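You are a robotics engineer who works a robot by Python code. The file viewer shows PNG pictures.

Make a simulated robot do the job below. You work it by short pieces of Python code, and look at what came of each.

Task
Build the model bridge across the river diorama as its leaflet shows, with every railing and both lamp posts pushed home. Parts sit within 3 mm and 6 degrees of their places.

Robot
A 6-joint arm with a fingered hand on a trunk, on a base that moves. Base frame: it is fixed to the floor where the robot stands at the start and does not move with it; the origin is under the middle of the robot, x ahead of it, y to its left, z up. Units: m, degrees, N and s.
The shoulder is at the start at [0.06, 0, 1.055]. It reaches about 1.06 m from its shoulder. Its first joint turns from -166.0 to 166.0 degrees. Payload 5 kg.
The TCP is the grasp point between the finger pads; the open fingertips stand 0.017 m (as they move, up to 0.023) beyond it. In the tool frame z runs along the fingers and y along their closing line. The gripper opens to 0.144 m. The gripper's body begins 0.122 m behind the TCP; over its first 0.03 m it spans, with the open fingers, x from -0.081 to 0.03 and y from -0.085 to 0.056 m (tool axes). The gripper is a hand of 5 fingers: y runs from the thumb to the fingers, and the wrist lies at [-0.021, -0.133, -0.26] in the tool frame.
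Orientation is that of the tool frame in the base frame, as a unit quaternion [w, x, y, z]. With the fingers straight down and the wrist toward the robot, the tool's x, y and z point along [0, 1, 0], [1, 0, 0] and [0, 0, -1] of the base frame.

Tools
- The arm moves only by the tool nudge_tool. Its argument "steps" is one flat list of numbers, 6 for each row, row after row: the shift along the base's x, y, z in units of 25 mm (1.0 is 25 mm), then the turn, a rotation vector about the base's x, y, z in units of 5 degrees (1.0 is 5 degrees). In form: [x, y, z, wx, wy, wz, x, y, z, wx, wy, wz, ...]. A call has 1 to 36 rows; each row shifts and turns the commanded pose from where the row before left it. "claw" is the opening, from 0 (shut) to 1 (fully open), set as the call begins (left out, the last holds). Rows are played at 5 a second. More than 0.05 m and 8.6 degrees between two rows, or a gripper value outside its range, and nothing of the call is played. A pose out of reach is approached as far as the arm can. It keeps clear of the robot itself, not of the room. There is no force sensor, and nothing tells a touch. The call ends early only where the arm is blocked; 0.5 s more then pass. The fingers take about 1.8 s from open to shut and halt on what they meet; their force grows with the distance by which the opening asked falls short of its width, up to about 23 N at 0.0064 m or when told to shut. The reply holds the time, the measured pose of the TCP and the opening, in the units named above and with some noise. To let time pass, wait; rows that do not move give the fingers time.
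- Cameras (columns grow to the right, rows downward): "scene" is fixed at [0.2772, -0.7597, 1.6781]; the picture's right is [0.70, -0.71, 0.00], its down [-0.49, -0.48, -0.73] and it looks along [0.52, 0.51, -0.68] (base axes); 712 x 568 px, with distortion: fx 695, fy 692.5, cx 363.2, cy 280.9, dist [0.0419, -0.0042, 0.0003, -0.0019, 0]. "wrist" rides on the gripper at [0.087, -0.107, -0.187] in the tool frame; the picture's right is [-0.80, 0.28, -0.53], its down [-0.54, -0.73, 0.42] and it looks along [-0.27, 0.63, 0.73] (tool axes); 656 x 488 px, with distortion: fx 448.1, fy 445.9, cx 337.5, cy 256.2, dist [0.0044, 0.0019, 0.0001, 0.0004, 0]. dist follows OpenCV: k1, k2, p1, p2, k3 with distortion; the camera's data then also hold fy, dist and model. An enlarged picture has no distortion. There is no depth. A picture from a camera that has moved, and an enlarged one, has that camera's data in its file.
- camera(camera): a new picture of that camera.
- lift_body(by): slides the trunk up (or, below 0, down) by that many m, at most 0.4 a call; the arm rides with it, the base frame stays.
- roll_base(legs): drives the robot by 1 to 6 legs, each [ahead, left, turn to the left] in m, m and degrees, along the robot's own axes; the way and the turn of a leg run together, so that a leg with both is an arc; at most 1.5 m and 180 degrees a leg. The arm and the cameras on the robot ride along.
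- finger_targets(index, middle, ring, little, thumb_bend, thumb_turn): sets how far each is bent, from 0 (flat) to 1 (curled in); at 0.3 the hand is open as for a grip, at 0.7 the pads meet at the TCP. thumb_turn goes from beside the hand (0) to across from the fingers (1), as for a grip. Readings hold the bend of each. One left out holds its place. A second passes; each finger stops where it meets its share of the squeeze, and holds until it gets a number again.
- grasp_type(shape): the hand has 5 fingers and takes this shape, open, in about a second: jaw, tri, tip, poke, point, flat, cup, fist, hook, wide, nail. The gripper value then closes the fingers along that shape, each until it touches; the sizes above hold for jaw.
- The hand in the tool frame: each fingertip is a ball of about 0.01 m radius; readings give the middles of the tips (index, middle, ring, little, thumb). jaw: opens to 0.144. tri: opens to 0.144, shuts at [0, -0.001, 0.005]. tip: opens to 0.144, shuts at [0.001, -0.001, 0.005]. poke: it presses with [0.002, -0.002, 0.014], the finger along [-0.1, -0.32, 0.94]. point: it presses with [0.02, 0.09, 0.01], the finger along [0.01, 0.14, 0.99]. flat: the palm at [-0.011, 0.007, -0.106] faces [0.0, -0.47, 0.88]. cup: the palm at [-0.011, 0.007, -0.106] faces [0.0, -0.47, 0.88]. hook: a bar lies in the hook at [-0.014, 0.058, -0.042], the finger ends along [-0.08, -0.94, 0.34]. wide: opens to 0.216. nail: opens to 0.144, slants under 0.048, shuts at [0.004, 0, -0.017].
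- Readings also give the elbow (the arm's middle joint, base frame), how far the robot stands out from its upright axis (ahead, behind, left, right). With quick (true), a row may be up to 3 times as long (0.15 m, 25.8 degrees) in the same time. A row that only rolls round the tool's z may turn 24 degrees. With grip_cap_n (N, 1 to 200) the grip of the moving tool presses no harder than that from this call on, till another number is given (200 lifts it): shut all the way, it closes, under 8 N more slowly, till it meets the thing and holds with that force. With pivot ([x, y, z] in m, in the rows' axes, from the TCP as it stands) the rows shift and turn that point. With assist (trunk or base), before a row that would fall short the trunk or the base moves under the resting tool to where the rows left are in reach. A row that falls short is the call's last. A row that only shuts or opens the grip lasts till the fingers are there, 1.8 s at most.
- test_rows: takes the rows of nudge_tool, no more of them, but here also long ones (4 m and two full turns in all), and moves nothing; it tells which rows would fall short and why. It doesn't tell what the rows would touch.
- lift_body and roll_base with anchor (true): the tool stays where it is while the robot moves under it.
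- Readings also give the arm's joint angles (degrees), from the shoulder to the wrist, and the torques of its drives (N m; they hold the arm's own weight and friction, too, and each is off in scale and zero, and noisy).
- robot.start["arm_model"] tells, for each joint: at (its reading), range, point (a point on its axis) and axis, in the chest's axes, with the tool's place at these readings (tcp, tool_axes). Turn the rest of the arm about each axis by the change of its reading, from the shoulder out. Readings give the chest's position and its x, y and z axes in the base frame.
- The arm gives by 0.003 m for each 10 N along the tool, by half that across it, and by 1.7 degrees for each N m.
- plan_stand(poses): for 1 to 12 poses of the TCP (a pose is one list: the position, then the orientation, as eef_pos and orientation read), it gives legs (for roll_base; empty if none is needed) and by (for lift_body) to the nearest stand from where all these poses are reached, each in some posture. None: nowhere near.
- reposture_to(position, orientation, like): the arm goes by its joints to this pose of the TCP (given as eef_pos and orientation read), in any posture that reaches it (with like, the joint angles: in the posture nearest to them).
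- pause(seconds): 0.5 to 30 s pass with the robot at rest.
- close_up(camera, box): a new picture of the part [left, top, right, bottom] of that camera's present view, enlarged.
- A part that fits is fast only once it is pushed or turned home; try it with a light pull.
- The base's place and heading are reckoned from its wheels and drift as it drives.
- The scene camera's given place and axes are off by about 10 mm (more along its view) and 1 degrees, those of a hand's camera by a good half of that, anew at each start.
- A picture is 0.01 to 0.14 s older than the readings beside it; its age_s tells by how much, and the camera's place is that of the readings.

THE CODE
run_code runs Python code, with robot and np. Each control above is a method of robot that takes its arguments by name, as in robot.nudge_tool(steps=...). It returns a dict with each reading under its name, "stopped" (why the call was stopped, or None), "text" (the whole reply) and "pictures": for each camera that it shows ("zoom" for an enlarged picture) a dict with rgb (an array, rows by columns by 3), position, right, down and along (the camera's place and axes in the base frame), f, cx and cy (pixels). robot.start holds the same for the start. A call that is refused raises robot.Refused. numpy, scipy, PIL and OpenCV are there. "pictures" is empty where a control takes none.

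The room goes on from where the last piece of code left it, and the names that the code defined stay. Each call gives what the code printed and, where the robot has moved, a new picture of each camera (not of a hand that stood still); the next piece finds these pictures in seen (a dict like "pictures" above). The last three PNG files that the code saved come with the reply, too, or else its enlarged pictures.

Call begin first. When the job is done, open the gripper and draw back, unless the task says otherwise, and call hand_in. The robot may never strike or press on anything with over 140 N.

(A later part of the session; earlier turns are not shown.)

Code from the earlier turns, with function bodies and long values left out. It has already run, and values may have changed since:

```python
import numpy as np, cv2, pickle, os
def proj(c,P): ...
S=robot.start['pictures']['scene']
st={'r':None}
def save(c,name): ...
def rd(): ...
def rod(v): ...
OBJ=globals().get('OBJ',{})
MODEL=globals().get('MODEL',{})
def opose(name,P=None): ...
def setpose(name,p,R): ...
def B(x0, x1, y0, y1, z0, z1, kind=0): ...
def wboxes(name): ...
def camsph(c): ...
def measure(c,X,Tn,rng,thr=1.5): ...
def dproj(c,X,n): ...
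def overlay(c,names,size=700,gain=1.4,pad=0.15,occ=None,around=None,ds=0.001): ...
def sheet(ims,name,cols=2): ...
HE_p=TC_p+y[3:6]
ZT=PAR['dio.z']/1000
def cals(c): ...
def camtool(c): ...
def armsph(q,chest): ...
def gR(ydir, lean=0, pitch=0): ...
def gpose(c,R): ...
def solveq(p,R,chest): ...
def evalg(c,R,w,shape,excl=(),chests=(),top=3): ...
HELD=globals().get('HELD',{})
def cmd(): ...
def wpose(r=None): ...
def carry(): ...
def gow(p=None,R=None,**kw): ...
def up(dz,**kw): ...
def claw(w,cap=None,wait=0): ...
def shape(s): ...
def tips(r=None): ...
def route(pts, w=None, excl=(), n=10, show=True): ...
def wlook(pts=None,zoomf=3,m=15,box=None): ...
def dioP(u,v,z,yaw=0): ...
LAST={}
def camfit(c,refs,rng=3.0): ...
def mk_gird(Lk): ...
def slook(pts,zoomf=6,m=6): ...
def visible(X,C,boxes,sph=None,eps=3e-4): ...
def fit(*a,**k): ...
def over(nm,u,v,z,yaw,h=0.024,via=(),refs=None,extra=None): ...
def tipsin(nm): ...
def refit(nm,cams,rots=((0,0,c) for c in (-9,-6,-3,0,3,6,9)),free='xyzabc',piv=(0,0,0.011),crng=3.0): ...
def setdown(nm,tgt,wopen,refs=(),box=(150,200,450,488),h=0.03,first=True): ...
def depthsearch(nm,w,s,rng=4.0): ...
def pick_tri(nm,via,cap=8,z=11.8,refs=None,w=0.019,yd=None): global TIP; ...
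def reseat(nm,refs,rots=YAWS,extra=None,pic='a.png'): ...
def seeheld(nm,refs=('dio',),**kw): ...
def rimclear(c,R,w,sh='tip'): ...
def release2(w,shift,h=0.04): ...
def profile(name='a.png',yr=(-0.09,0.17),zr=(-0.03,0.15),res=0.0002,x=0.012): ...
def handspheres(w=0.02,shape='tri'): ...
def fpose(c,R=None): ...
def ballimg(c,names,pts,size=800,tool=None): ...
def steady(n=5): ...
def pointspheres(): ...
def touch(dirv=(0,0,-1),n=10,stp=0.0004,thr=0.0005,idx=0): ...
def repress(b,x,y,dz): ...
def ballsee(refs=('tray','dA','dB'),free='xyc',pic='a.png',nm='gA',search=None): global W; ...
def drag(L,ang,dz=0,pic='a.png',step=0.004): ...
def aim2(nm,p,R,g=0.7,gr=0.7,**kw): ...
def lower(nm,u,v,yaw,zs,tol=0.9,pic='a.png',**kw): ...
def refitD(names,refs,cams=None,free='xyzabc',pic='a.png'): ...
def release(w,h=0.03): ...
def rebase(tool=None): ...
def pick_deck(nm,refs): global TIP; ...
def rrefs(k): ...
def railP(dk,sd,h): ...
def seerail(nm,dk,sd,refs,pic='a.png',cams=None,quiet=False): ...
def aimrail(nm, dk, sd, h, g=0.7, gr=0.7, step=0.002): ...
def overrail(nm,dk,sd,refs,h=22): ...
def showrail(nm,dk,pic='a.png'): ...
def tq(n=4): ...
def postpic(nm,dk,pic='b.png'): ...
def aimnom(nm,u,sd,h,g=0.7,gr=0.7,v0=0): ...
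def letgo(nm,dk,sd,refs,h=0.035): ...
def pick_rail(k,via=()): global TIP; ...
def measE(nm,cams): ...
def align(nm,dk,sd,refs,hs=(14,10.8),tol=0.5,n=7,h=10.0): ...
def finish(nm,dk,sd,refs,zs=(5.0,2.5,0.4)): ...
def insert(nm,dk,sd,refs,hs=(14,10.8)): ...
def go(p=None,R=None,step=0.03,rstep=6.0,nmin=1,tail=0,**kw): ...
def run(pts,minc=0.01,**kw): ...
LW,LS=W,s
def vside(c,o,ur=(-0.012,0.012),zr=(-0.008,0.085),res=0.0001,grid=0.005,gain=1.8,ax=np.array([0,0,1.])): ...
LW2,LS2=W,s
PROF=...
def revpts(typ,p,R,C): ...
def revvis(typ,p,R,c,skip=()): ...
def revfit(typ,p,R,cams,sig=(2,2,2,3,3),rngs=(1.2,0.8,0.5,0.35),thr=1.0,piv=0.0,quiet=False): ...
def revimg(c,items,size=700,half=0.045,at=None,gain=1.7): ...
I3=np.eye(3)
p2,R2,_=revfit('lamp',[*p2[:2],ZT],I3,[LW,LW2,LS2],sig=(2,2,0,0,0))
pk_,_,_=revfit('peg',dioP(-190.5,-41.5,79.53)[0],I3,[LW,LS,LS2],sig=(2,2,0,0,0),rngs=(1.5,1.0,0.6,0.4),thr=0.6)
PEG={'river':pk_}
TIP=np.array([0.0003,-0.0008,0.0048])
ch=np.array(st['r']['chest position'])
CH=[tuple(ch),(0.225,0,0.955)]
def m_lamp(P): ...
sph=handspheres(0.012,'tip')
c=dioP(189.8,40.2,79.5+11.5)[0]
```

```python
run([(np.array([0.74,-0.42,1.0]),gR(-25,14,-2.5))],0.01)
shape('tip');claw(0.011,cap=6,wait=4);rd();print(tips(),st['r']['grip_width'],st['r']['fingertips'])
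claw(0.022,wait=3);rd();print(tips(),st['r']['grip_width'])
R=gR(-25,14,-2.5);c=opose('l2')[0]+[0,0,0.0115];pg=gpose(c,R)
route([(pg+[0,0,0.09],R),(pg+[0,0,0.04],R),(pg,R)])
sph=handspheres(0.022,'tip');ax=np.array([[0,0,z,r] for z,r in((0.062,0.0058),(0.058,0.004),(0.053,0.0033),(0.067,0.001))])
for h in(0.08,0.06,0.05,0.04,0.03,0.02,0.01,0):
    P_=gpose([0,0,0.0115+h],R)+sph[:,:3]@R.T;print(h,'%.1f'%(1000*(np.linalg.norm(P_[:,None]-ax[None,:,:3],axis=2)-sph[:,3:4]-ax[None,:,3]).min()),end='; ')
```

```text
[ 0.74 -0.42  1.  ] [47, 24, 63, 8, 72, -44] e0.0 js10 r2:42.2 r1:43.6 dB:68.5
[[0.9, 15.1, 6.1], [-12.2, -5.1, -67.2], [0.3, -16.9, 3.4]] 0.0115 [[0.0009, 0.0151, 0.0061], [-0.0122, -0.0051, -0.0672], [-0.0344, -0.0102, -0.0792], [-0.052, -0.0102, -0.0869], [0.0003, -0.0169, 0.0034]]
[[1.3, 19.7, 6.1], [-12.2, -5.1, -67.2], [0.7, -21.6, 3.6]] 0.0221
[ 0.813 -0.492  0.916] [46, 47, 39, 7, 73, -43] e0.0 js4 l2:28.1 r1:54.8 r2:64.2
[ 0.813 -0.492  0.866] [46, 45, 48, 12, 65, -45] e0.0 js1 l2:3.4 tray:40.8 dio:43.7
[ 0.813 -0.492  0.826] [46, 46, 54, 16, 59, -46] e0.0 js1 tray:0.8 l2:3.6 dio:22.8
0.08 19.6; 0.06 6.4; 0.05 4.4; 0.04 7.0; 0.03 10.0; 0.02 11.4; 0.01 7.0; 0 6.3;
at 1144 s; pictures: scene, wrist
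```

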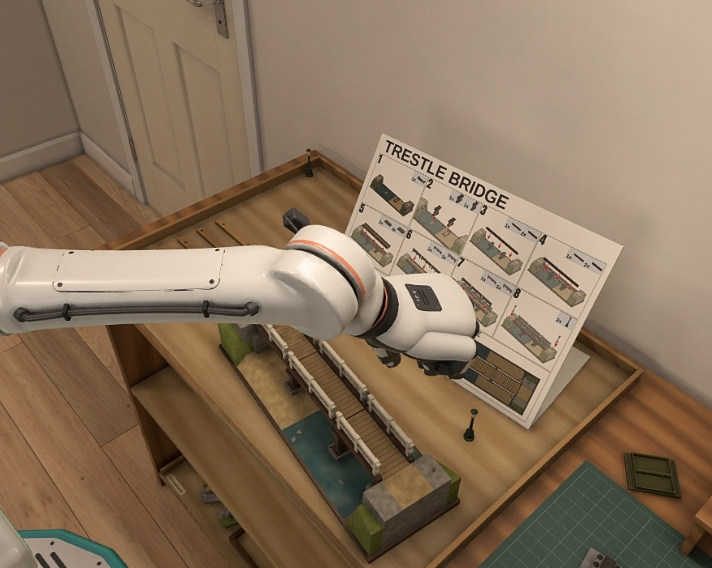

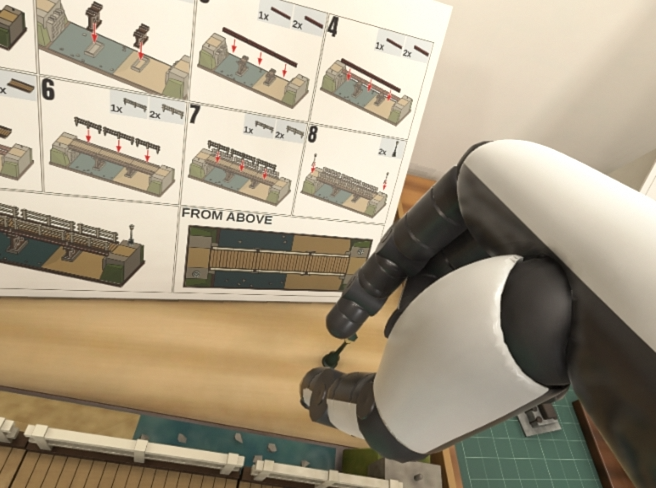

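```python
import inspect, os
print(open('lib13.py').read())
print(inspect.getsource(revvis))
print(PROF, PEG)
print(opose('l1'),opose('l2'))
print(R,c,pg,TIP)
print(cmd(), st['r']['grip_width'], tips())
```

```text
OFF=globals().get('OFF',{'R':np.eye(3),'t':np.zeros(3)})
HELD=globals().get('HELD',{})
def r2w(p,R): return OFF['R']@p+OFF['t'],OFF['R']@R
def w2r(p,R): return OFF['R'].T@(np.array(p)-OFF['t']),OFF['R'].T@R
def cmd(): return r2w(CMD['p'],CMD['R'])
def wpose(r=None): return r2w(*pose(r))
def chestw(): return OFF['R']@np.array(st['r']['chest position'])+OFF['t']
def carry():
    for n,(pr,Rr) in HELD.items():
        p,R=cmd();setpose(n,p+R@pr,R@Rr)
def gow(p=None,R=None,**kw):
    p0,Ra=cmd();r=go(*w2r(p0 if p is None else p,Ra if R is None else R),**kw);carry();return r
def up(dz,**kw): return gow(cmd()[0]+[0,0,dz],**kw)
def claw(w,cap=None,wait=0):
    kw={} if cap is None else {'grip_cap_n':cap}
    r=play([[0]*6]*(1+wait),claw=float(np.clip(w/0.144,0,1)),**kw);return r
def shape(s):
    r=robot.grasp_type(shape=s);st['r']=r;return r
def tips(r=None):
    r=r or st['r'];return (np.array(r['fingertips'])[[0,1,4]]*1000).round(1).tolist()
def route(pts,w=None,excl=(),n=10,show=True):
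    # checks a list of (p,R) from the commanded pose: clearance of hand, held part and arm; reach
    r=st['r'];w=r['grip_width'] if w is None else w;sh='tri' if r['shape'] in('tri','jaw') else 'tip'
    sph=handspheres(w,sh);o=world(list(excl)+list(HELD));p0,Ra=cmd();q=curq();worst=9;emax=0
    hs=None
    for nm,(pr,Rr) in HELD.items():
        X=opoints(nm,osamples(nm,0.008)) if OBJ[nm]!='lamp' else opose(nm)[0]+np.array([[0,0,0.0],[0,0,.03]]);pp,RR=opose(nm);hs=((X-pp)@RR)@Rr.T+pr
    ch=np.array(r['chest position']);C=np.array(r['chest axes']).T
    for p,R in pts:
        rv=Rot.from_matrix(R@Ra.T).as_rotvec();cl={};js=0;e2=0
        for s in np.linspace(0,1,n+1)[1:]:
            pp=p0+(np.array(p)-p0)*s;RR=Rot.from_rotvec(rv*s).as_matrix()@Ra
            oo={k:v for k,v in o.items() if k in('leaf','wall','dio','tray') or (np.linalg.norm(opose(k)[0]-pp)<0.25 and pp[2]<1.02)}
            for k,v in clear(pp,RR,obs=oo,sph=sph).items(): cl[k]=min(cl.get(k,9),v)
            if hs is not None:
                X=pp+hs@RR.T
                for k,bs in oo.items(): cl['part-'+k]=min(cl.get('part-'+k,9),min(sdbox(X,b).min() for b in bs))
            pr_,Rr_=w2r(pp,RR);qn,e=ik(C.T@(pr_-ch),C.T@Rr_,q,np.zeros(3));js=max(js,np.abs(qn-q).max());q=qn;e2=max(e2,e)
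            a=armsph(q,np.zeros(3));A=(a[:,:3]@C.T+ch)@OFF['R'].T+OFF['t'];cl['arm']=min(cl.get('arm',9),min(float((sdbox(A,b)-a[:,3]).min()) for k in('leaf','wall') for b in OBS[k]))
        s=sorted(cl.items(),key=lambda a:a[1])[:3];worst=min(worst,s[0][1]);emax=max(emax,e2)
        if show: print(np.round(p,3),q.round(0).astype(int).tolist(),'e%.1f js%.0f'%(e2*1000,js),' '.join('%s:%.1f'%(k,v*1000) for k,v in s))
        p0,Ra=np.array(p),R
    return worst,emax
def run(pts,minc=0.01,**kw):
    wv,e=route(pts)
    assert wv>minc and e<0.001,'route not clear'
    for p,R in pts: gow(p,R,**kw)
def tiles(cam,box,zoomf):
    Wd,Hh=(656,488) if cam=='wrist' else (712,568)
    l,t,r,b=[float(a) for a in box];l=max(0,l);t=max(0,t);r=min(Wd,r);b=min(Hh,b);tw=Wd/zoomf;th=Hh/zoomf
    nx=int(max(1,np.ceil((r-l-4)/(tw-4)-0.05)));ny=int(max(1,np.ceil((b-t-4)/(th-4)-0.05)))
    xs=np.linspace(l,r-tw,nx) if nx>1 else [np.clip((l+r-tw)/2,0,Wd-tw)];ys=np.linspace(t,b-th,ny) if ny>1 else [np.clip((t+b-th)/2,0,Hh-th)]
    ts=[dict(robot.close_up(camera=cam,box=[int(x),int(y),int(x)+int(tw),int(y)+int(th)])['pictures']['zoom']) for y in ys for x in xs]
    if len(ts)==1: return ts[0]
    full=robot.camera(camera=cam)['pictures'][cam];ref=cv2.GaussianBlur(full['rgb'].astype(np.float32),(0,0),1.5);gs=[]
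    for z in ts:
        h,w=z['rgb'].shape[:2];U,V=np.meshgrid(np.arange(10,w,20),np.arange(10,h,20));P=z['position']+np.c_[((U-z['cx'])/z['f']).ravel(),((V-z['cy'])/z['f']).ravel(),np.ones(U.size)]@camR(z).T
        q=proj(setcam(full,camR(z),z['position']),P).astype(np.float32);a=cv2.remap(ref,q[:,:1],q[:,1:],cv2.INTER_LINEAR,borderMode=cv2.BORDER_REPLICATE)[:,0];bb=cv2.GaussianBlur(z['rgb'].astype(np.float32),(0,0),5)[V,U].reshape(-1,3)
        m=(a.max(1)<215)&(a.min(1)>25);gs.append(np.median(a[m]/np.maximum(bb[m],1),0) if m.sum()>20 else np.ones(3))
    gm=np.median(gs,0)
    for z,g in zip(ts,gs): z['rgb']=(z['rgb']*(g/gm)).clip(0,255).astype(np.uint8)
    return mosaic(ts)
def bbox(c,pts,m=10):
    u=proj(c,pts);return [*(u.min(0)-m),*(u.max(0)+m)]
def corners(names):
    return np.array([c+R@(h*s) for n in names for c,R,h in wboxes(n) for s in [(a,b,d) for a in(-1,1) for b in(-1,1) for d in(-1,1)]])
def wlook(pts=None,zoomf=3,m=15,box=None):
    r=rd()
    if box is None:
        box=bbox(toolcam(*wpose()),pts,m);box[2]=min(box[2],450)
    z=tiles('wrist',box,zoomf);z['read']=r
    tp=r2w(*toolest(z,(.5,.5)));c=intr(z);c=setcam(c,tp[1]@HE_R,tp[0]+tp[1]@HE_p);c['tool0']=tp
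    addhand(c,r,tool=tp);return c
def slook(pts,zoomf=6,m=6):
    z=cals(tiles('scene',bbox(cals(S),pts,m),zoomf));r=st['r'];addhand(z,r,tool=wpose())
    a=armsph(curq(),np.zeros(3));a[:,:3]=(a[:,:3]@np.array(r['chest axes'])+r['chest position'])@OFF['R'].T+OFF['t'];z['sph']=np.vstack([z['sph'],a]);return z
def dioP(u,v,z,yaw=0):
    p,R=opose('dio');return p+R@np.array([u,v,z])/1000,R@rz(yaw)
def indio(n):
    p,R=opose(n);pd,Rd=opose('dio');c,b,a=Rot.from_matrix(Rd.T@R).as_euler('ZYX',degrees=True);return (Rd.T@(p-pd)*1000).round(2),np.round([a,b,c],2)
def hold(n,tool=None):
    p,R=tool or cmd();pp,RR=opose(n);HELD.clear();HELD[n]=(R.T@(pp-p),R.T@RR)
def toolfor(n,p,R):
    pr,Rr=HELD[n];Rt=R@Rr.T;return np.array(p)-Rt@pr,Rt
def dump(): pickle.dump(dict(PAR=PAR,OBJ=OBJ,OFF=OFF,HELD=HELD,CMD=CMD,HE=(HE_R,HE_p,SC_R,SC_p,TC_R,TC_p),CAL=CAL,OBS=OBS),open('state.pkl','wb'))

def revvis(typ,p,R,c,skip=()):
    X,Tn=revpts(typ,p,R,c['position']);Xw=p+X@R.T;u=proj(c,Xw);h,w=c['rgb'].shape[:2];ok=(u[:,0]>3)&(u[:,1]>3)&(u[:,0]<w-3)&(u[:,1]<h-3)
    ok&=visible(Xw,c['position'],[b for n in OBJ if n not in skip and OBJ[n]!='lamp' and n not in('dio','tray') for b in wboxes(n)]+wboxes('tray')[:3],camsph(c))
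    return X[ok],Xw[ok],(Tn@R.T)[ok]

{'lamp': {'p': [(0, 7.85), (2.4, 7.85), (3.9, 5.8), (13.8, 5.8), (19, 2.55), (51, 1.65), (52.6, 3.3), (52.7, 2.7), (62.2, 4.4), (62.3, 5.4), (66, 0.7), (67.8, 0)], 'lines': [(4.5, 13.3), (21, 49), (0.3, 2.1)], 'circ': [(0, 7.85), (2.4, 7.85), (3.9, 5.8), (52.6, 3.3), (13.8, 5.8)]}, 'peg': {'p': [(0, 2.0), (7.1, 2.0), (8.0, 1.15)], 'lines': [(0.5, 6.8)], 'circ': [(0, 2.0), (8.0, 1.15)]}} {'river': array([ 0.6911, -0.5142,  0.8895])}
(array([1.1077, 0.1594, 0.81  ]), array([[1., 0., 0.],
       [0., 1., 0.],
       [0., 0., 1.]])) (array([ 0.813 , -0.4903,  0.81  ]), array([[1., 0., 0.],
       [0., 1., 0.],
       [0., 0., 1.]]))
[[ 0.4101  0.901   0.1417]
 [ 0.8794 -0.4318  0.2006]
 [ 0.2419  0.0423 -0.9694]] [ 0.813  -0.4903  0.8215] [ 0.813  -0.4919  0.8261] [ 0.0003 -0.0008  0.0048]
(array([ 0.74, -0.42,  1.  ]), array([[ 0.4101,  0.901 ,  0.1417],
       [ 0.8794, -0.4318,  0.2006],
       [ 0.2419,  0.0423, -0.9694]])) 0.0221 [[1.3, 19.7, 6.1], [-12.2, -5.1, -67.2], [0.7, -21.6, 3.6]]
at 1144 s; pictures: none, as the robot has not moved
```

```python
claw(0.03,wait=2);rd();print(st['r']['grip_width'],tips())
R=gR(-25,14,-3.5);c=opose('l2')[0]+[0,0,0.0122];pg=gpose(c,R)
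print(evalg(c,R,0.03,'tip',excl=['l2'],chests=[st['r']['chest position']]),rimclear(c,R,0.03))
run([(pg+[0,0,0.15],R),(pg+[0,0,0.085],R)],0.005)
W=wlook(None,2.6,box=(60,100,420,480));
print(camfit(W,['tray','dio','dA','t1'] if False else ['tray','dio'])['med'])
tp=camtool(W);print('seen-cmd',((tp[0]-cmd()[0])*1000).round(2))
pl,Rl,inl=revfit('lamp',opose('l2')[0],I3,[W],sig=(2,2,0.01,0.01,0.01))
save(np.hstack([revimg(W,[('lamp',pl,Rl)],800,0.06),overlay(W,['tray','dio'],800,around=np.array([pl+[.1,.1,0],pl-[.1,.1,0]]))]),'a.png')
```

```text
0.0298 [[-0.4, 23.8, 4.3], [-12.2, -5.1, -67.2], [-0.1, -25.9, 3.8]]
tray:0.9 dio:21.1 leaf:32.2 | [47, 45, 55, 18, 57, -47] e0 arm208 27.2
[ 0.813 -0.492  0.977] [46, 54, 18, 0, 88, -42] e0.0 js11 r1:62.2 r2:68.1 l2:85.8
[ 0.813 -0.492  0.912] [46, 45, 43, 9, 70, -43] e0.0 js6 l2:25.6 dio:65.7 r1:67.7
no edges for ['tray', 'dio']
0
seen-cmd [-1.09 -1.4  -0.52]
lamp [ 812.33 -490.73  809.97] axis [0. 0.] inl [(47, 145)] sd [0.09 0.09 0.01 0.01 0.01]
at 1149 s; pictures: scene, wrist, a.png
```

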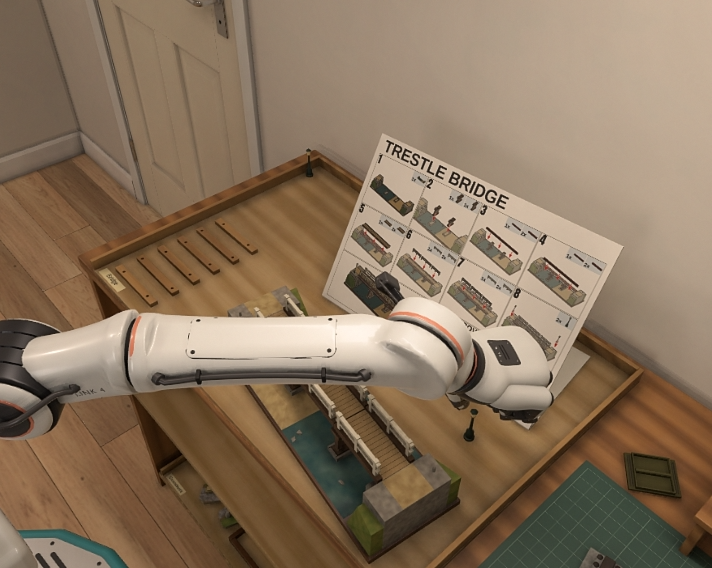

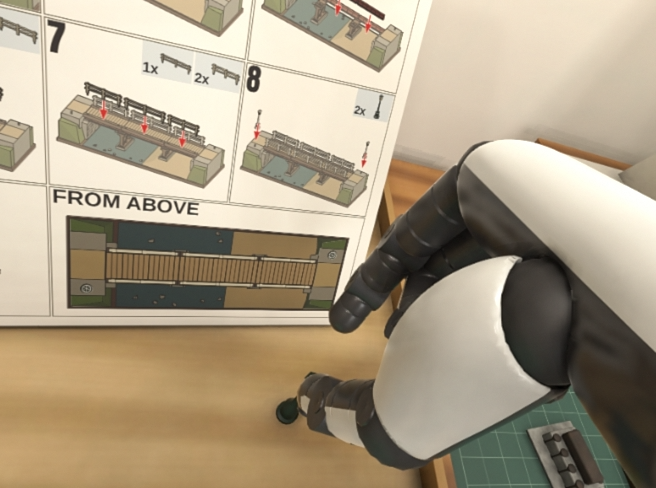

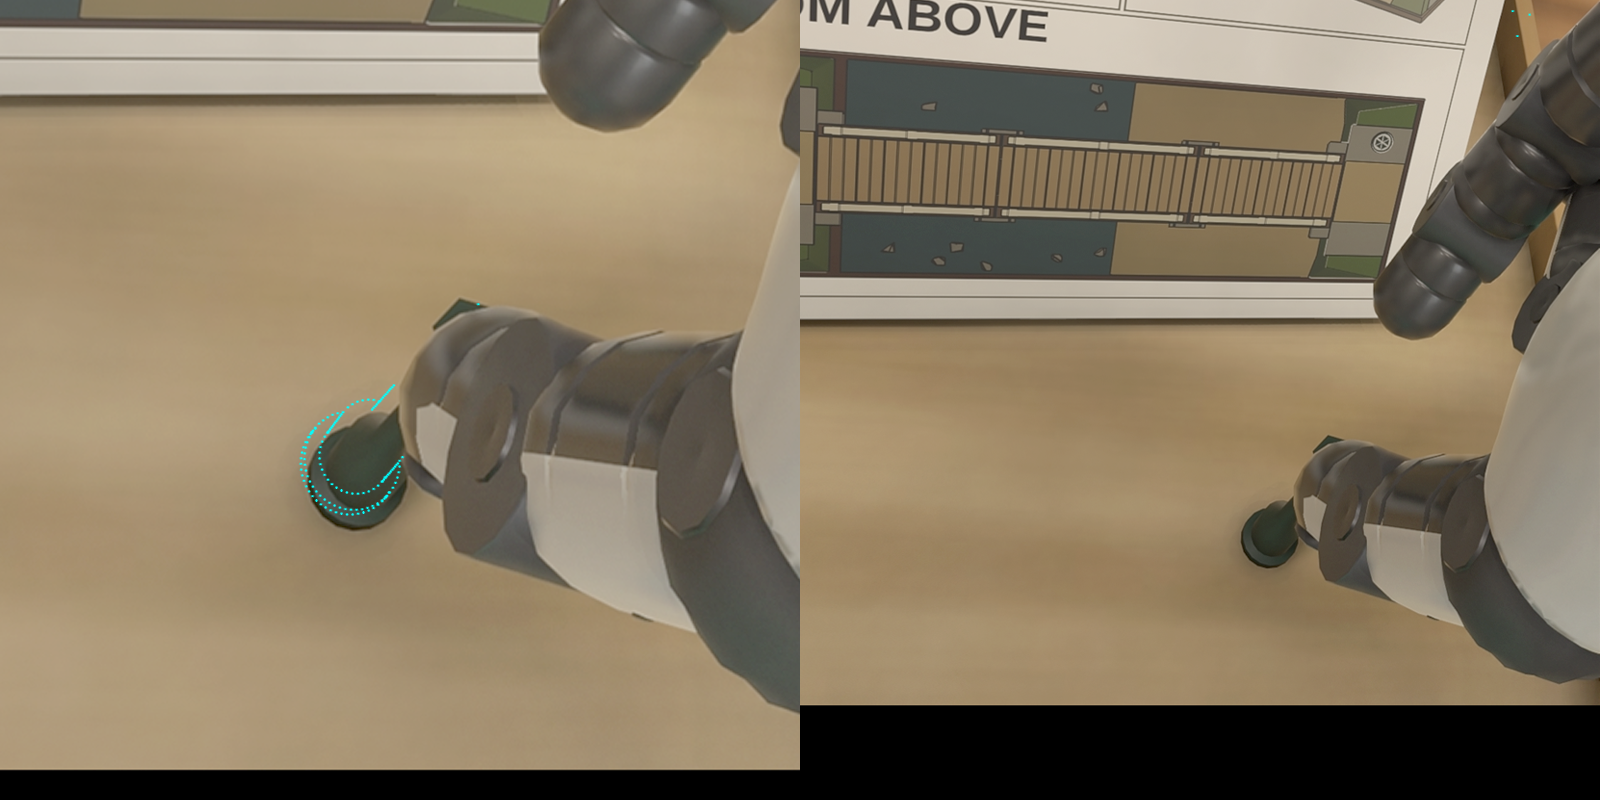

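```python
src='''
def revsearch(typ,p,R,cams,rng=4.0,stp=1.3,sig=(2,2,0.01,0.01,0.01),piv=0.0):
    best=[]
    for dx in np.arange(-rng,rng+.01,stp):
        for dy in np.arange(-rng,rng+.01,stp):
            try: q,Rq,inl=revfit(typ,np.array(p)+[dx/1e3,dy/1e3,0],R,cams,sig=sig,rngs=(0.9,0.5),piv=piv,quiet=True)
            except Exception as e: continue
            best.append((sum(a for a,b in inl),q,Rq))
    best.sort(key=lambda a:-a[0]);print([(a[0],(a[1]*1000).round(1).tolist()) for a in best[:4]])
    return revfit(typ,best[0][1],best[0][2],cams,sig=sig,rngs=(0.6,0.4,0.3),piv=piv)
'''
open('lib20.py','w').write(src);exec(src)
pl,Rl,inl=revsearch('lamp',opose('l2')[0],I3,[W])
Sx=slook(np.array([pl+[.02,.02,0],pl-[.02,.02,0],pl+[0,0,.1],cmd()[0]+[.03,.03,.03],cmd()[0]-[.03,.03,0]]))
ps,Rs,inl=revsearch('lamp',opose('l2')[0],I3,[Sx],rng=1.3)
save(np.hstack([revimg(W,[('lamp',pl,Rl)],800,0.04),revimg(Sx,[('lamp',ps,Rs)],800,0.07)]),'a.png')
print(W['tool0'][0],cmd()[0],wpose()[0])
```

```text
[(113, [809.8, -491.6, 810.0]), (110, [809.8, -491.6, 810.0]), (78, [810.4, -492.4, 810.0]), (73, [809.1, -491.0, 810.0])]
lamp [ 809.81 -491.64  809.97] axis [-0. -0.] inl [(111, 139)] sd [0.05 0.05 0.01 0.01 0.01]
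[(174, [813.1, -490.4, 810.0]), (169, [813.4, -490.2, 810.0]), (148, [811.7, -491.2, 810.0]), (143, [811.7, -491.1, 810.0])]
lamp [ 813.15 -490.37  809.97] axis [0. 0.] inl [(173, 221)] sd [0.06 0.04 0.01 0.01 0.01]
[ 0.8118 -0.4932  0.9113] [ 0.8129 -0.4918  0.9118] [ 0.8121 -0.4933  0.911 ]
at 1149 s; pictures: a.png
```

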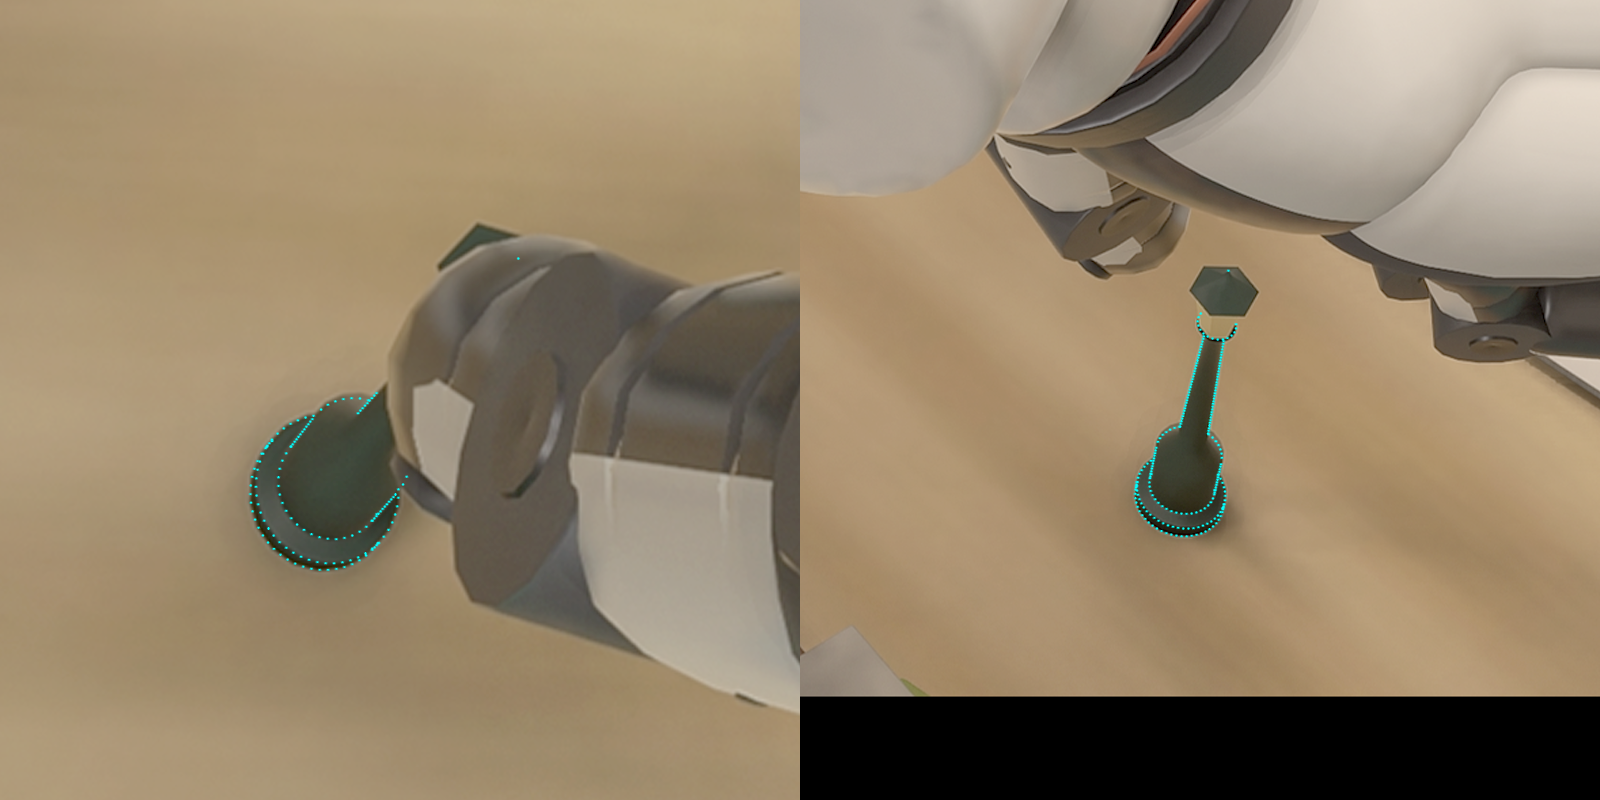

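```python
src='''
def rellamp(p0,R0_=I3,box=(150,180,400,440),zf=2.6,rng=2.6,sig=(2,2,0.01,0.01,0.01)):
    W=wlook(None,zf,box=box);pl,Rl,inl=revsearch('lamp',p0,R0_,[W],rng=rng,sig=sig);tp=W['tool0']
    print('lamp in tool',((tp[1].T@(pl+Rl[:,2]*0.0122-tp[0]))*1000).round(2),'read-cmd',((tp[0]-cmd()[0])*1000).round(2),'tips',tips())
    return W,pl,Rl
'''
open('lib20.py','a').write(src);exec(src)
d=np.array([0.0022,-0.0002,0])
gow(pg-d+[0,0,0.075],R,step=0.008);gow(pg-d+[0,0,0.018],R,step=0.008)
W,pl2,Rl=rellamp(pl)
save(revimg(W,[('lamp',pl2,Rl)],800,0.05),'a.png')
```

```text
[(111, [810.5, -492.0, 810.0]), (103, [810.8, -492.6, 810.0]), (91, [810.0, -491.8, 810.0]), (80, [808.6, -490.4, 810.0])]
lamp [ 810.41 -492.08  809.97] axis [-0. -0.] inl [(94, 141)] sd [0.11 0.1  0.01 0.01 0.01]
lamp in tool [-4.69 -1.38 23.85] read-cmd [-0.72 -1.46  1.7 ] tips [[-0.4, 23.8, 4.3], [-12.2, -5.1, -67.2], [-0.1, -25.9, 3.8]]
at 1152 s; pictures: scene, wrist, a.png
```

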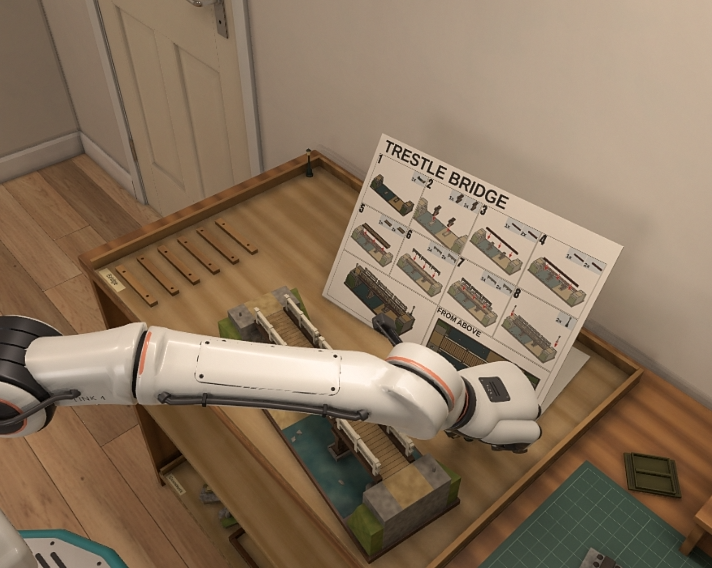

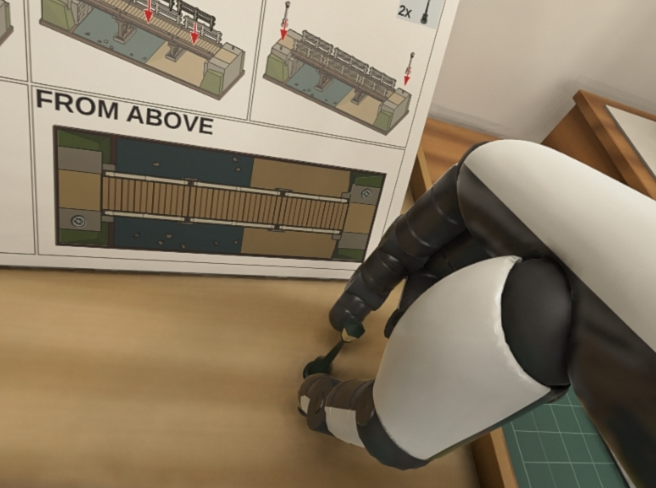

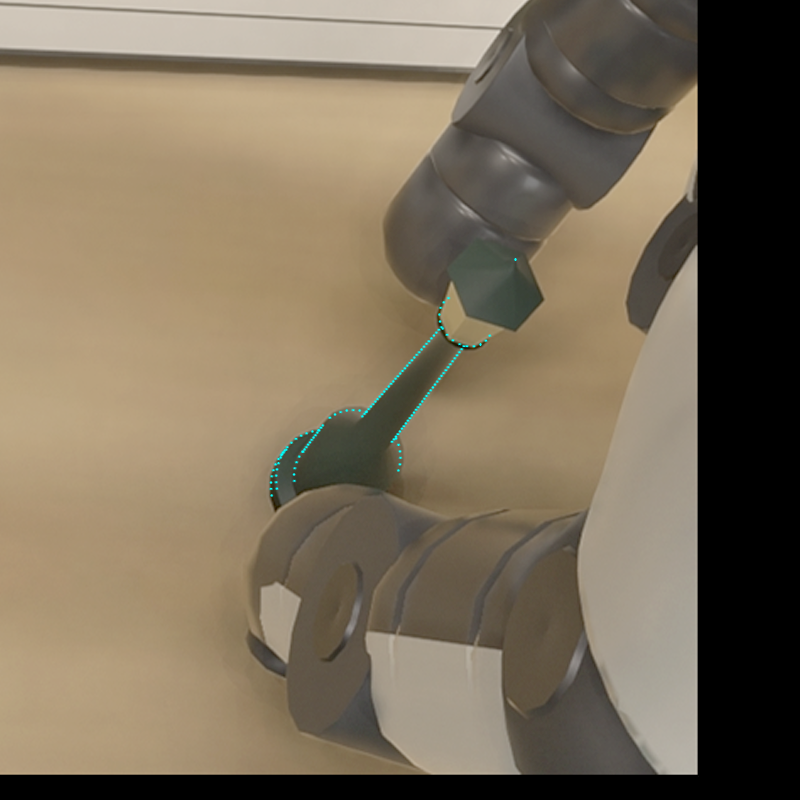

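```python
claw(0.02,wait=2)
p0=cmd()[0];gow(p0+[0.0003,-0.0004,-0.017],R,step=0.005)
W,pl3,Rl=rellamp(pl2,rng=1.3)
print('ball heights',[(W['tool0'][0]+W['tool0'][1]@np.array(t)/1000)[2]-ZT for t in (tips()[0],tips()[2])])
save(revimg(W,[('lamp',pl3,Rl)],800,0.05),'a.png')
```

```text
[(117, [810.5, -492.3, 810.0]), (107, [809.6, -491.4, 810.0]), (103, [811.0, -492.8, 810.0]), (90, [809.8, -492.1, 810.0])]
lamp [ 810.45 -492.29  809.97] axis [0. 0.] inl [(119, 147)] sd [0.09 0.09 0.01 0.01 0.01]
lamp in tool [-0.01 -1.15  6.4 ] read-cmd [-0.46 -1.95  0.65] tips [[1.1, 21.2, 6.0], [-11.8, -3.7, -66.9], [0.2, -21.8, 4.0]]
ball heights [np.float64(0.014057980399624803), np.float64(0.013459366828244779)]
at 1155 s; pictures: scene, wrist, a.png
```

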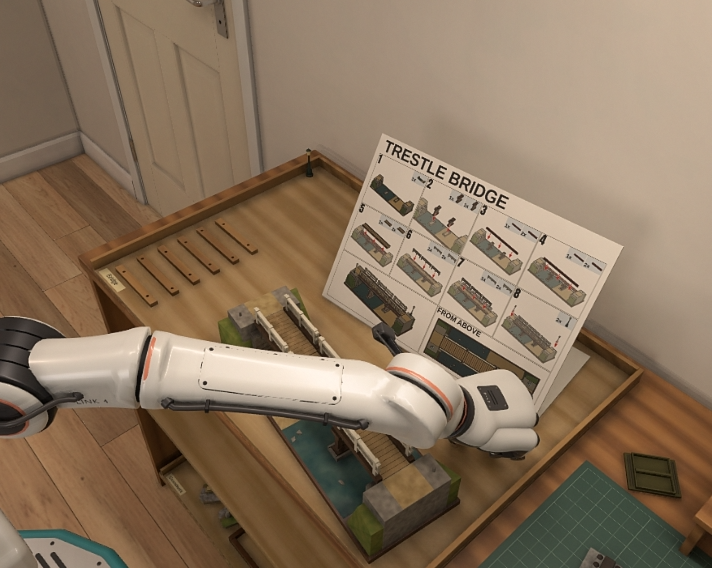

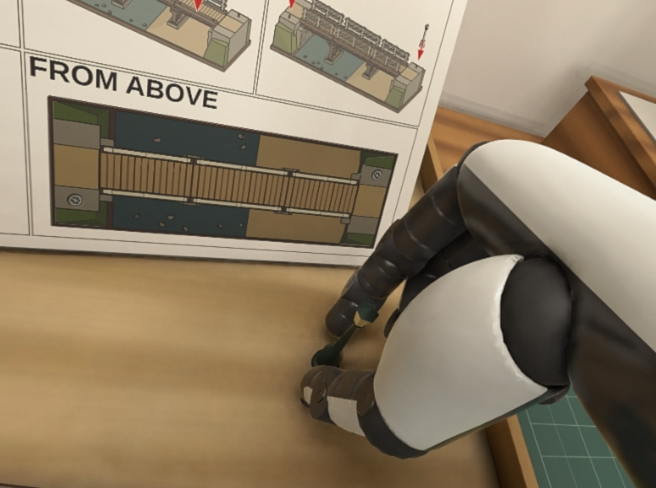

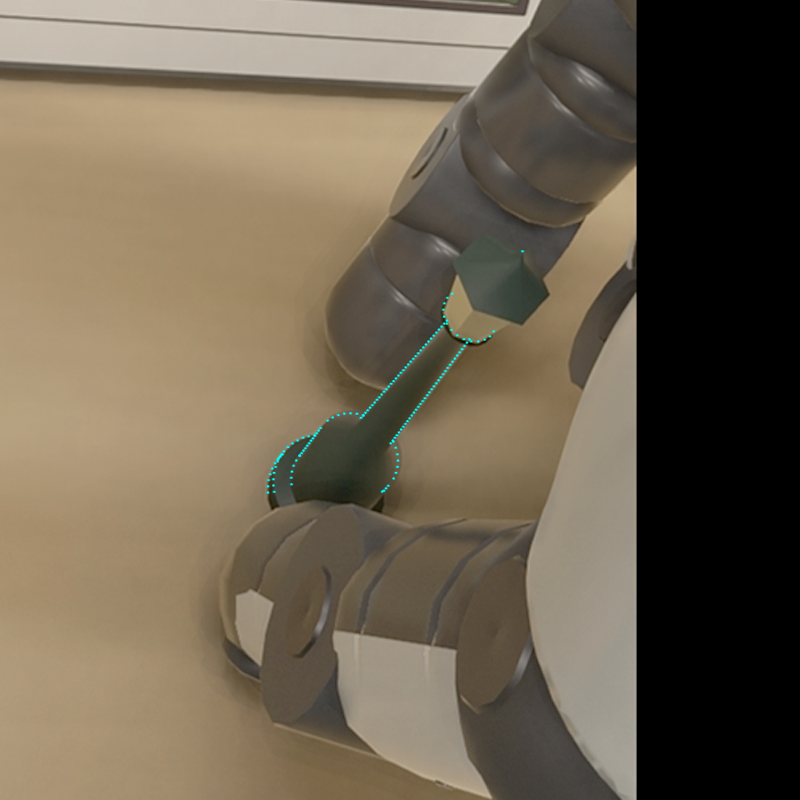

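```python
up(-0.002,step=0.002)
W,pl4,Rl=rellamp(pl3,rng=0)
print('ball heights',[round((W['tool0'][0]+W['tool0'][1]@np.array(t)/1000)[2]-ZT,4) for t in (tips()[0],tips()[2])])
rel0=(W['tool0'][1].T@(pl4-W['tool0'][0]),W['tool0'][1].T@Rl)
claw(0,cap=5,wait=4);rd();print(st['r']['grip_width'],tips())
W2=wlook(None,2.6,box=(150,180,400,440));tp=W2['tool0']
pl5,Rl5,inl=revfit('lamp',tp[0]+tp[1]@rel0[0],tp[1]@rel0[1],[W2],sig=(1,1,0.2,3,3),piv=0.012,rngs=(2,1.2,0.8,0.5,0.35))
print('lamp in tool',((tp[1].T@(pl5+Rl5[:,2]*0.0122-tp[0]))*1000).round(2))
save(np.hstack([revimg(W,[('lamp',pl4,Rl)],800,0.04),revimg(W2,[('lamp',pl5,Rl5)],800,0.04)]),'a.png')
```

```text
[(111, [810.4, -492.3, 810.0])]
lamp [ 810.4  -492.33  809.97] axis [0. 0.] inl [(111, 148)] sd [0.09 0.09 0.01 0.01 0.01]
lamp in tool [ 0.07 -1.07  6.2 ] read-cmd [-0.58 -1.99  2.44] tips [[1.1, 21.2, 6.0], [-11.8, -3.7, -66.9], [0.2, -21.8, 4.0]]
ball heights [np.float64(0.0138), np.float64(0.0133)]
0.0062 [[0.9, 12.0, 6.4], [-11.7, -3.9, -80.7], [0.3, -16.8, 3.2]]
lamp [ 809.93 -492.31  809.64] axis [-0.52  0.54] inl [(94, 102)] sd [0.2  0.24 0.2  0.39 0.27]
lamp in tool [ 0.07 -1.29  6.2 ]
at 1159 s; pictures: scene, wrist, a.png
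```

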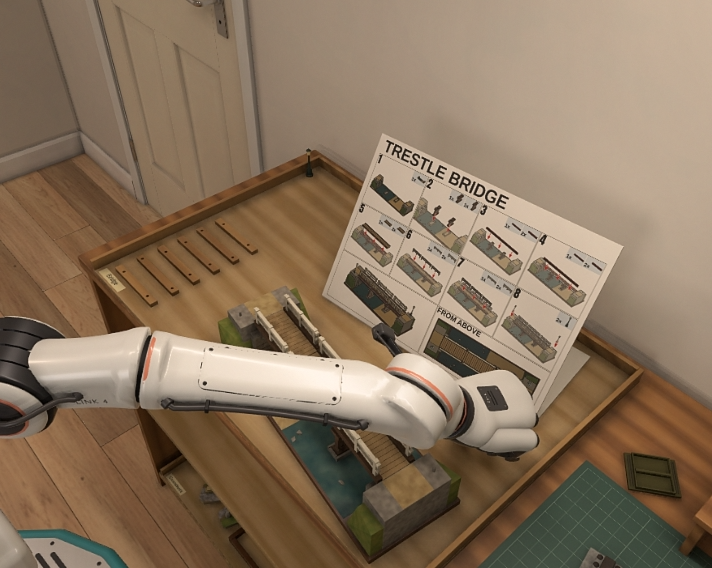

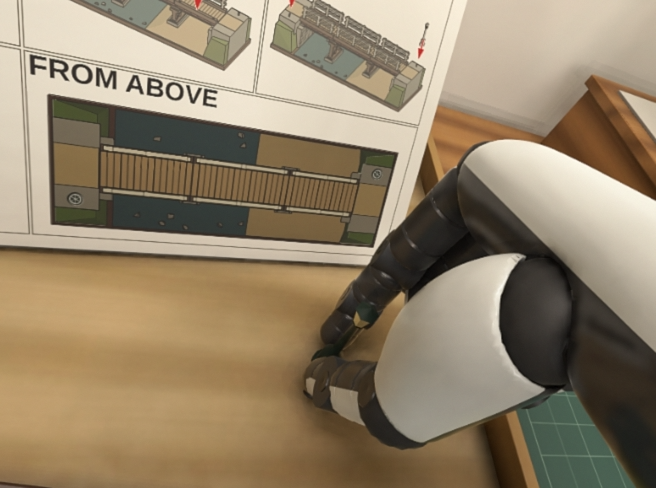

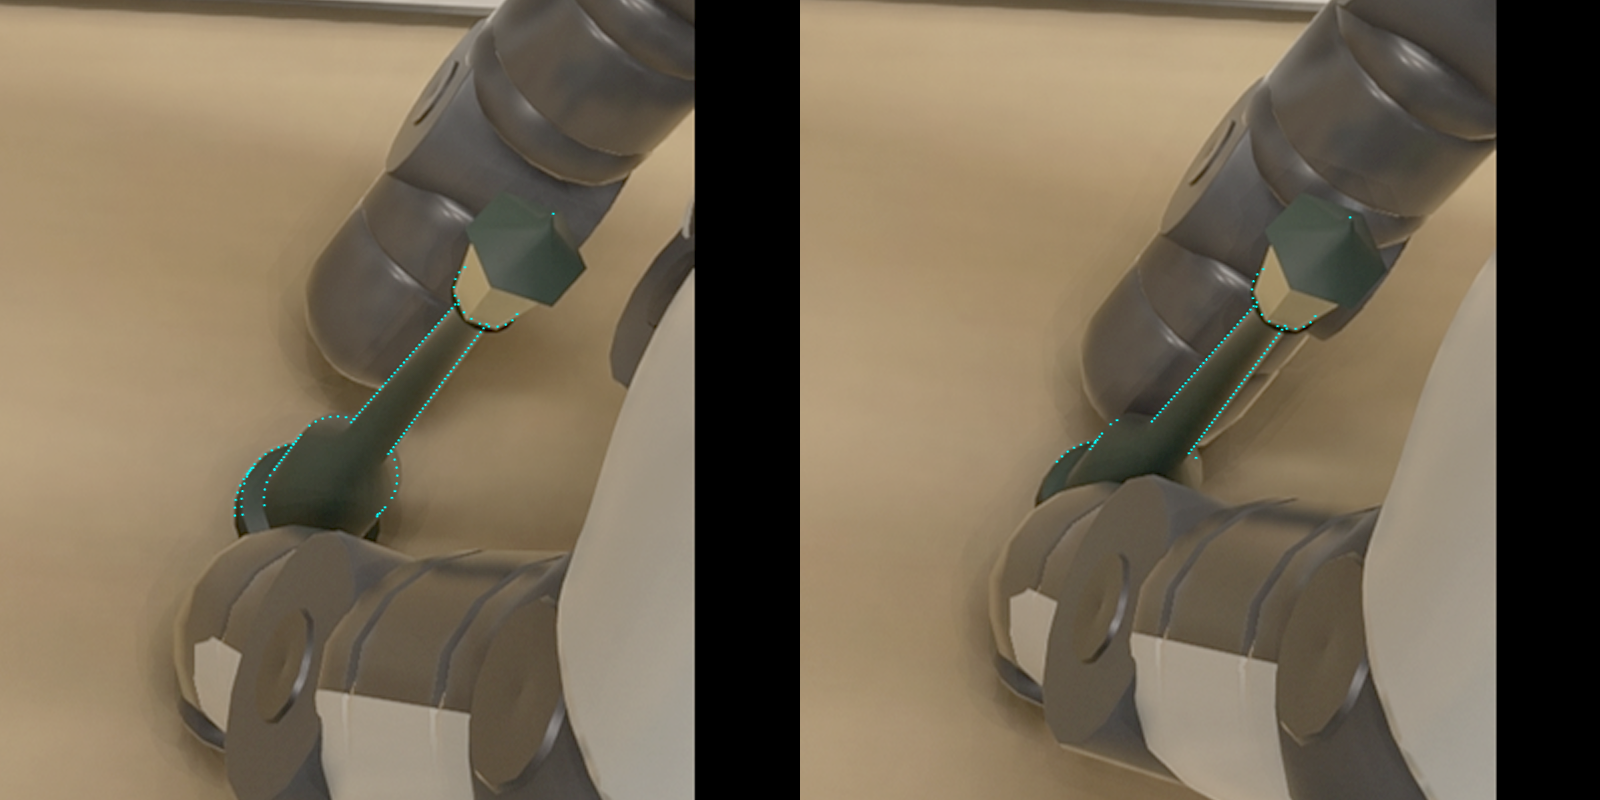

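```python
src='''
def holdlamp(nm,p,R,tp):
    HELD.clear();HELD[nm]=(tp[1].T@(p-tp[0]),tp[1].T@R);setpose(nm,p,R)
def seelamp(nm,refs=None,scene=False,box=(150,180,400,440),zf=2.6,sig=(0.6,0.6,0.6,2,2),pic='a.png',extra=[],half=0.045):
    W=wlook(None,zf,box=box);cams=[W]
    if refs:
        camfit(W,refs);i_=fit(refs,[W],[],[0],rngs=(0.6,0.4),verbose=False);print('cam n%d med%.2f inl%.2f'%(i_['n'],i_['med'],i_['inl']),end=' ')
    tp=camtool(W);pr,Rr=HELD[nm];p,R=tp[0]+tp[1]@pr,tp[1]@Rr
    if scene:
        s=slook(np.array([p+[.025,.025,-.02],p-[.025,.025,.02],p+[.025,-.025,-.02],p+[-.025,.025,0],p+[0,0,.08]]));cams.append(s)
    p2,R2,inl=revfit('lamp',p,R,cams,sig=sig,piv=0.012,rngs=(1.6,1.0,0.6,0.4,0.3))
    print('  slip at grip',(tp[1].T@(p2+R2[:,2]*.012-p-R[:,2]*.012)*1000).round(2),'tilt',np.degrees(tp[1].T@np.cross(R[:,2],R2[:,2])).round(2),'tool-cmd',((tp[0]-cmd()[0])*1000).round(2),'read-cmd',((W['tool0'][0]-cmd()[0])*1000).round(2),'w',st['r']['grip_width'],tips()[::2])
    holdlamp(nm,p2,R2,tp);LAST.update(cams=cams,tool=tp,part=(p2,R2))
    if pic: save(np.hstack([revimg(c_,[('lamp',p2,R2)]+extra,800,half) for c_ in cams]),pic)
    return cams
'''
open('lib20.py','a').write(src);exec(src)
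holdlamp('l2',pl5,Rl5,tp)
up(0.007,step=0.002);up(0.02,step=0.006)
seelamp('l2')
```

```text
lamp [ 810.73 -492.4   835.47] axis [-0.71  0.64] inl [(93, 100)] sd [0.27 0.28 0.51 0.39 0.26]
  slip at grip [-0.15 -0.06 -0.01] tilt [-0.14  0.05 -0.03] tool-cmd [-0.1  -1.91  0.98] read-cmd [-0.1  -1.91  0.98] w 0.0063 [[0.9, 12.0, 6.4], [0.3, -16.8, 3.2]]
at 1162 s; pictures: scene, wrist, a.png
```

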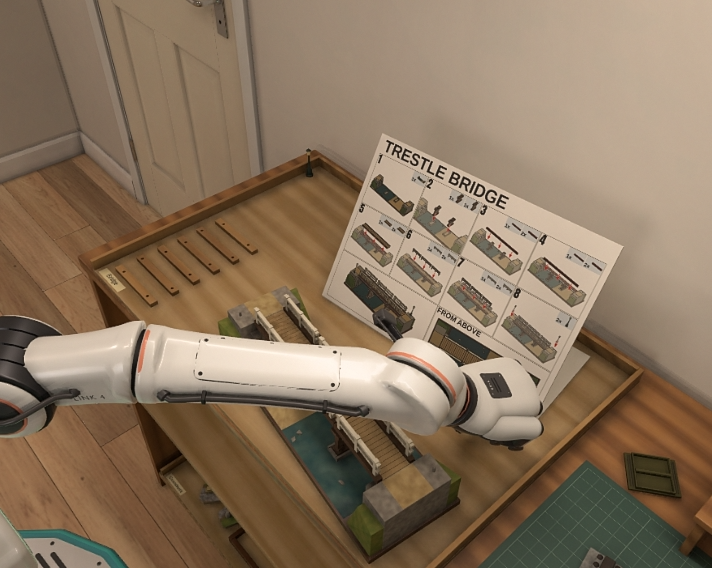

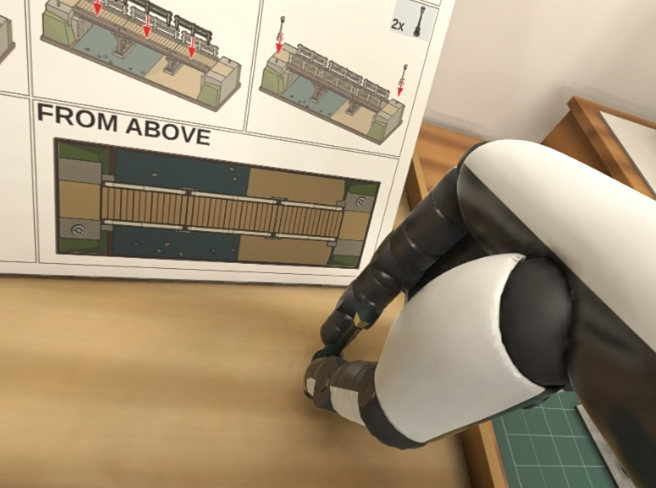

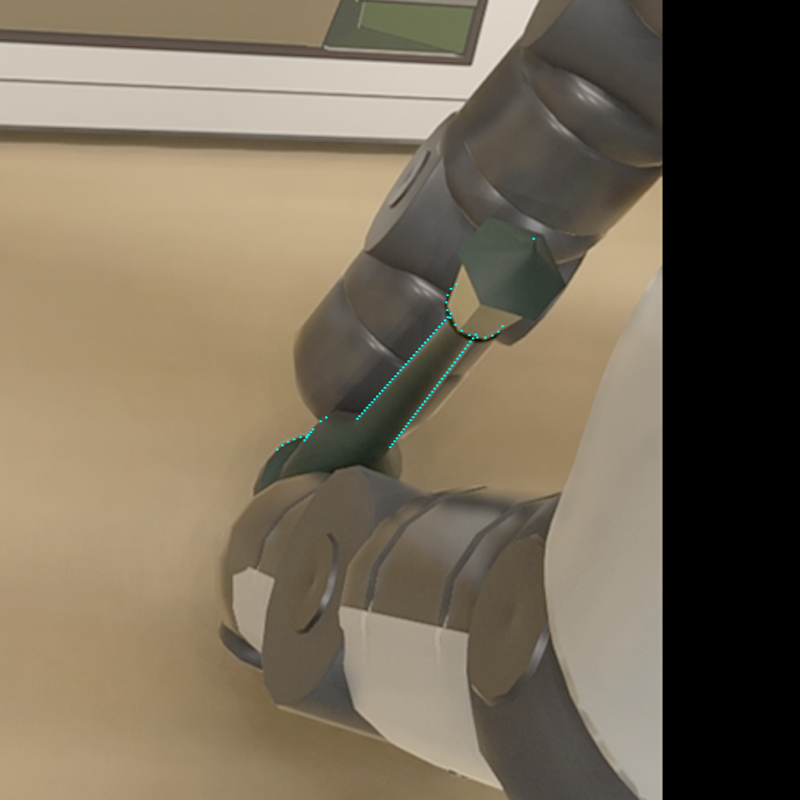

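```python
pr,Rr=HELD['l2'];cd=HE_p-(pr+Rr[:,2]*0.012);cd/=np.linalg.norm(cd);print(cd,(pr+Rr[:,2]*0.012)*1000)
HELD['l2']=(pr+cd*0.0017,Rr);carry();pr,Rr=HELD['l2'];print((pr+Rr[:,2]*0.012)*1000)
sc=cals(S);sph0=handspheres(0.0063,'tip');res=[]
ch=np.array(st['r']['chest position'])
for P_ in ([0.70,-0.50,0.98],):
  for yd in range(-40,70,15):
    for ln in (14,4,-6,-16,-26):
      for pt in (-3.5,-15,-25,8):
        Rt=gR(yd,ln,pt);p=np.array(P_);s=sph0.copy();s[:,:3]=p+s[:,:3]@Rt.T;s[:,3]-=0.001
        q,e=solveq(p,Rt,ch)
        if e>0.001: continue
        s=np.vstack([s,armsph(q,ch)])
        X,Tn=revpts('lamp',p+Rt@pr,Rt@Rr,sc['position']);Xw=p+Rt@pr+X@(Rt@Rr).T
        v=visible(Xw,sc['position'],[],s);tilt=np.degrees(np.arccos((Rt@Rr)[2,2]))
        res.append((v.mean(),(v&(X[:,2]<0.015)).sum(),yd,ln,pt,tilt,q.round(0).tolist()))
for r_ in sorted(res,key=lambda a:-(a[0]-a[5]/150))[:15]: print(r_)
```

```text
[ 0.3675 -0.4489 -0.8145] [-0.1209 -1.3585  6.3882]
[ 0.5038 -2.1216  5.0035]
(np.float64(0.6837209302325581), np.int64(74), -10, -6, 8, np.float64(22.382009808230507), [48.0, 39.0, 38.0, -14.0, 91.0, -66.0])
(np.float64(0.7142857142857143), np.int64(83), -10, -16, 8, np.float64(31.594932587213748), [44.0, 30.0, 52.0, -17.0, 76.0, -60.0])
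(np.float64(0.7725118483412322), np.int64(89), -10, -26, 8, np.float64(41.149062178628895), [40.0, 24.0, 63.0, -23.0, 64.0, -53.0])
(np.float64(0.5871559633027523), np.int64(76), -25, 4, 8, np.float64(14.195991895134432), [50.0, 41.0, 35.0, -13.0, 95.0, -52.0])
(np.float64(0.6296296296296297), np.int64(80), -25, -6, 8, np.float64(22.382009808230507), [46.0, 35.0, 44.0, -20.0, 85.0, -47.0])
(np.float64(0.7464114832535885), np.int64(93), -25, -26, 8, np.float64(41.149062178628895), [37.0, 28.0, 58.0, -38.0, 71.0, -34.0])
(np.float64(0.7403846153846154), np.int64(99), -40, -26, 8, np.float64(41.149062178628895), [35.0, 34.0, 49.0, -51.0, 83.0, -22.0])
(np.float64(0.6712962962962963), np.int64(90), -25, -16, 8, np.float64(31.594932587213748), [41.0, 31.0, 51.0, -28.0, 77.0, -41.0])
(np.float64(0.6513761467889908), np.int64(76), 5, -16, -3.5, np.float64(29.93119645682717), [51.0, 25.0, 64.0, 11.0, 69.0, -89.0])
(np.float64(0.7242990654205608), np.int64(81), 5, -26, 8, np.float64(41.14906217862888), [44.0, 23.0, 65.0, -9.0, 64.0, -75.0])
(np.float64(0.5779816513761468), np.int64(77), -10, -6, -3.5, np.float64(19.94316055301259), [51.0, 27.0, 60.0, 6.0, 70.0, -69.0])
(np.float64(0.6990740740740741), np.int64(82), 5, -26, -3.5, np.float64(39.924840153379996), [49.0, 18.0, 75.0, 12.0, 54.0, -89.0])
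(np.float64(0.6883720930232559), np.int64(74), 20, -26, -3.5, np.float64(39.92484015338002), [53.0, 23.0, 69.0, 19.0, 68.0, -113.0])
(np.float64(0.6854460093896714), np.int64(96), -25, -26, -3.5, np.float64(39.92484015338), [39.0, 18.0, 76.0, -27.0, 48.0, -30.0])
(np.float64(0.6175115207373272), np.int64(84), -10, -16, -3.5, np.float64(29.931196456827195), [48.0, 21.0, 69.0, 2.0, 58.0, -66.0])
at 1162 s; pictures: none, as the robot has not moved
```

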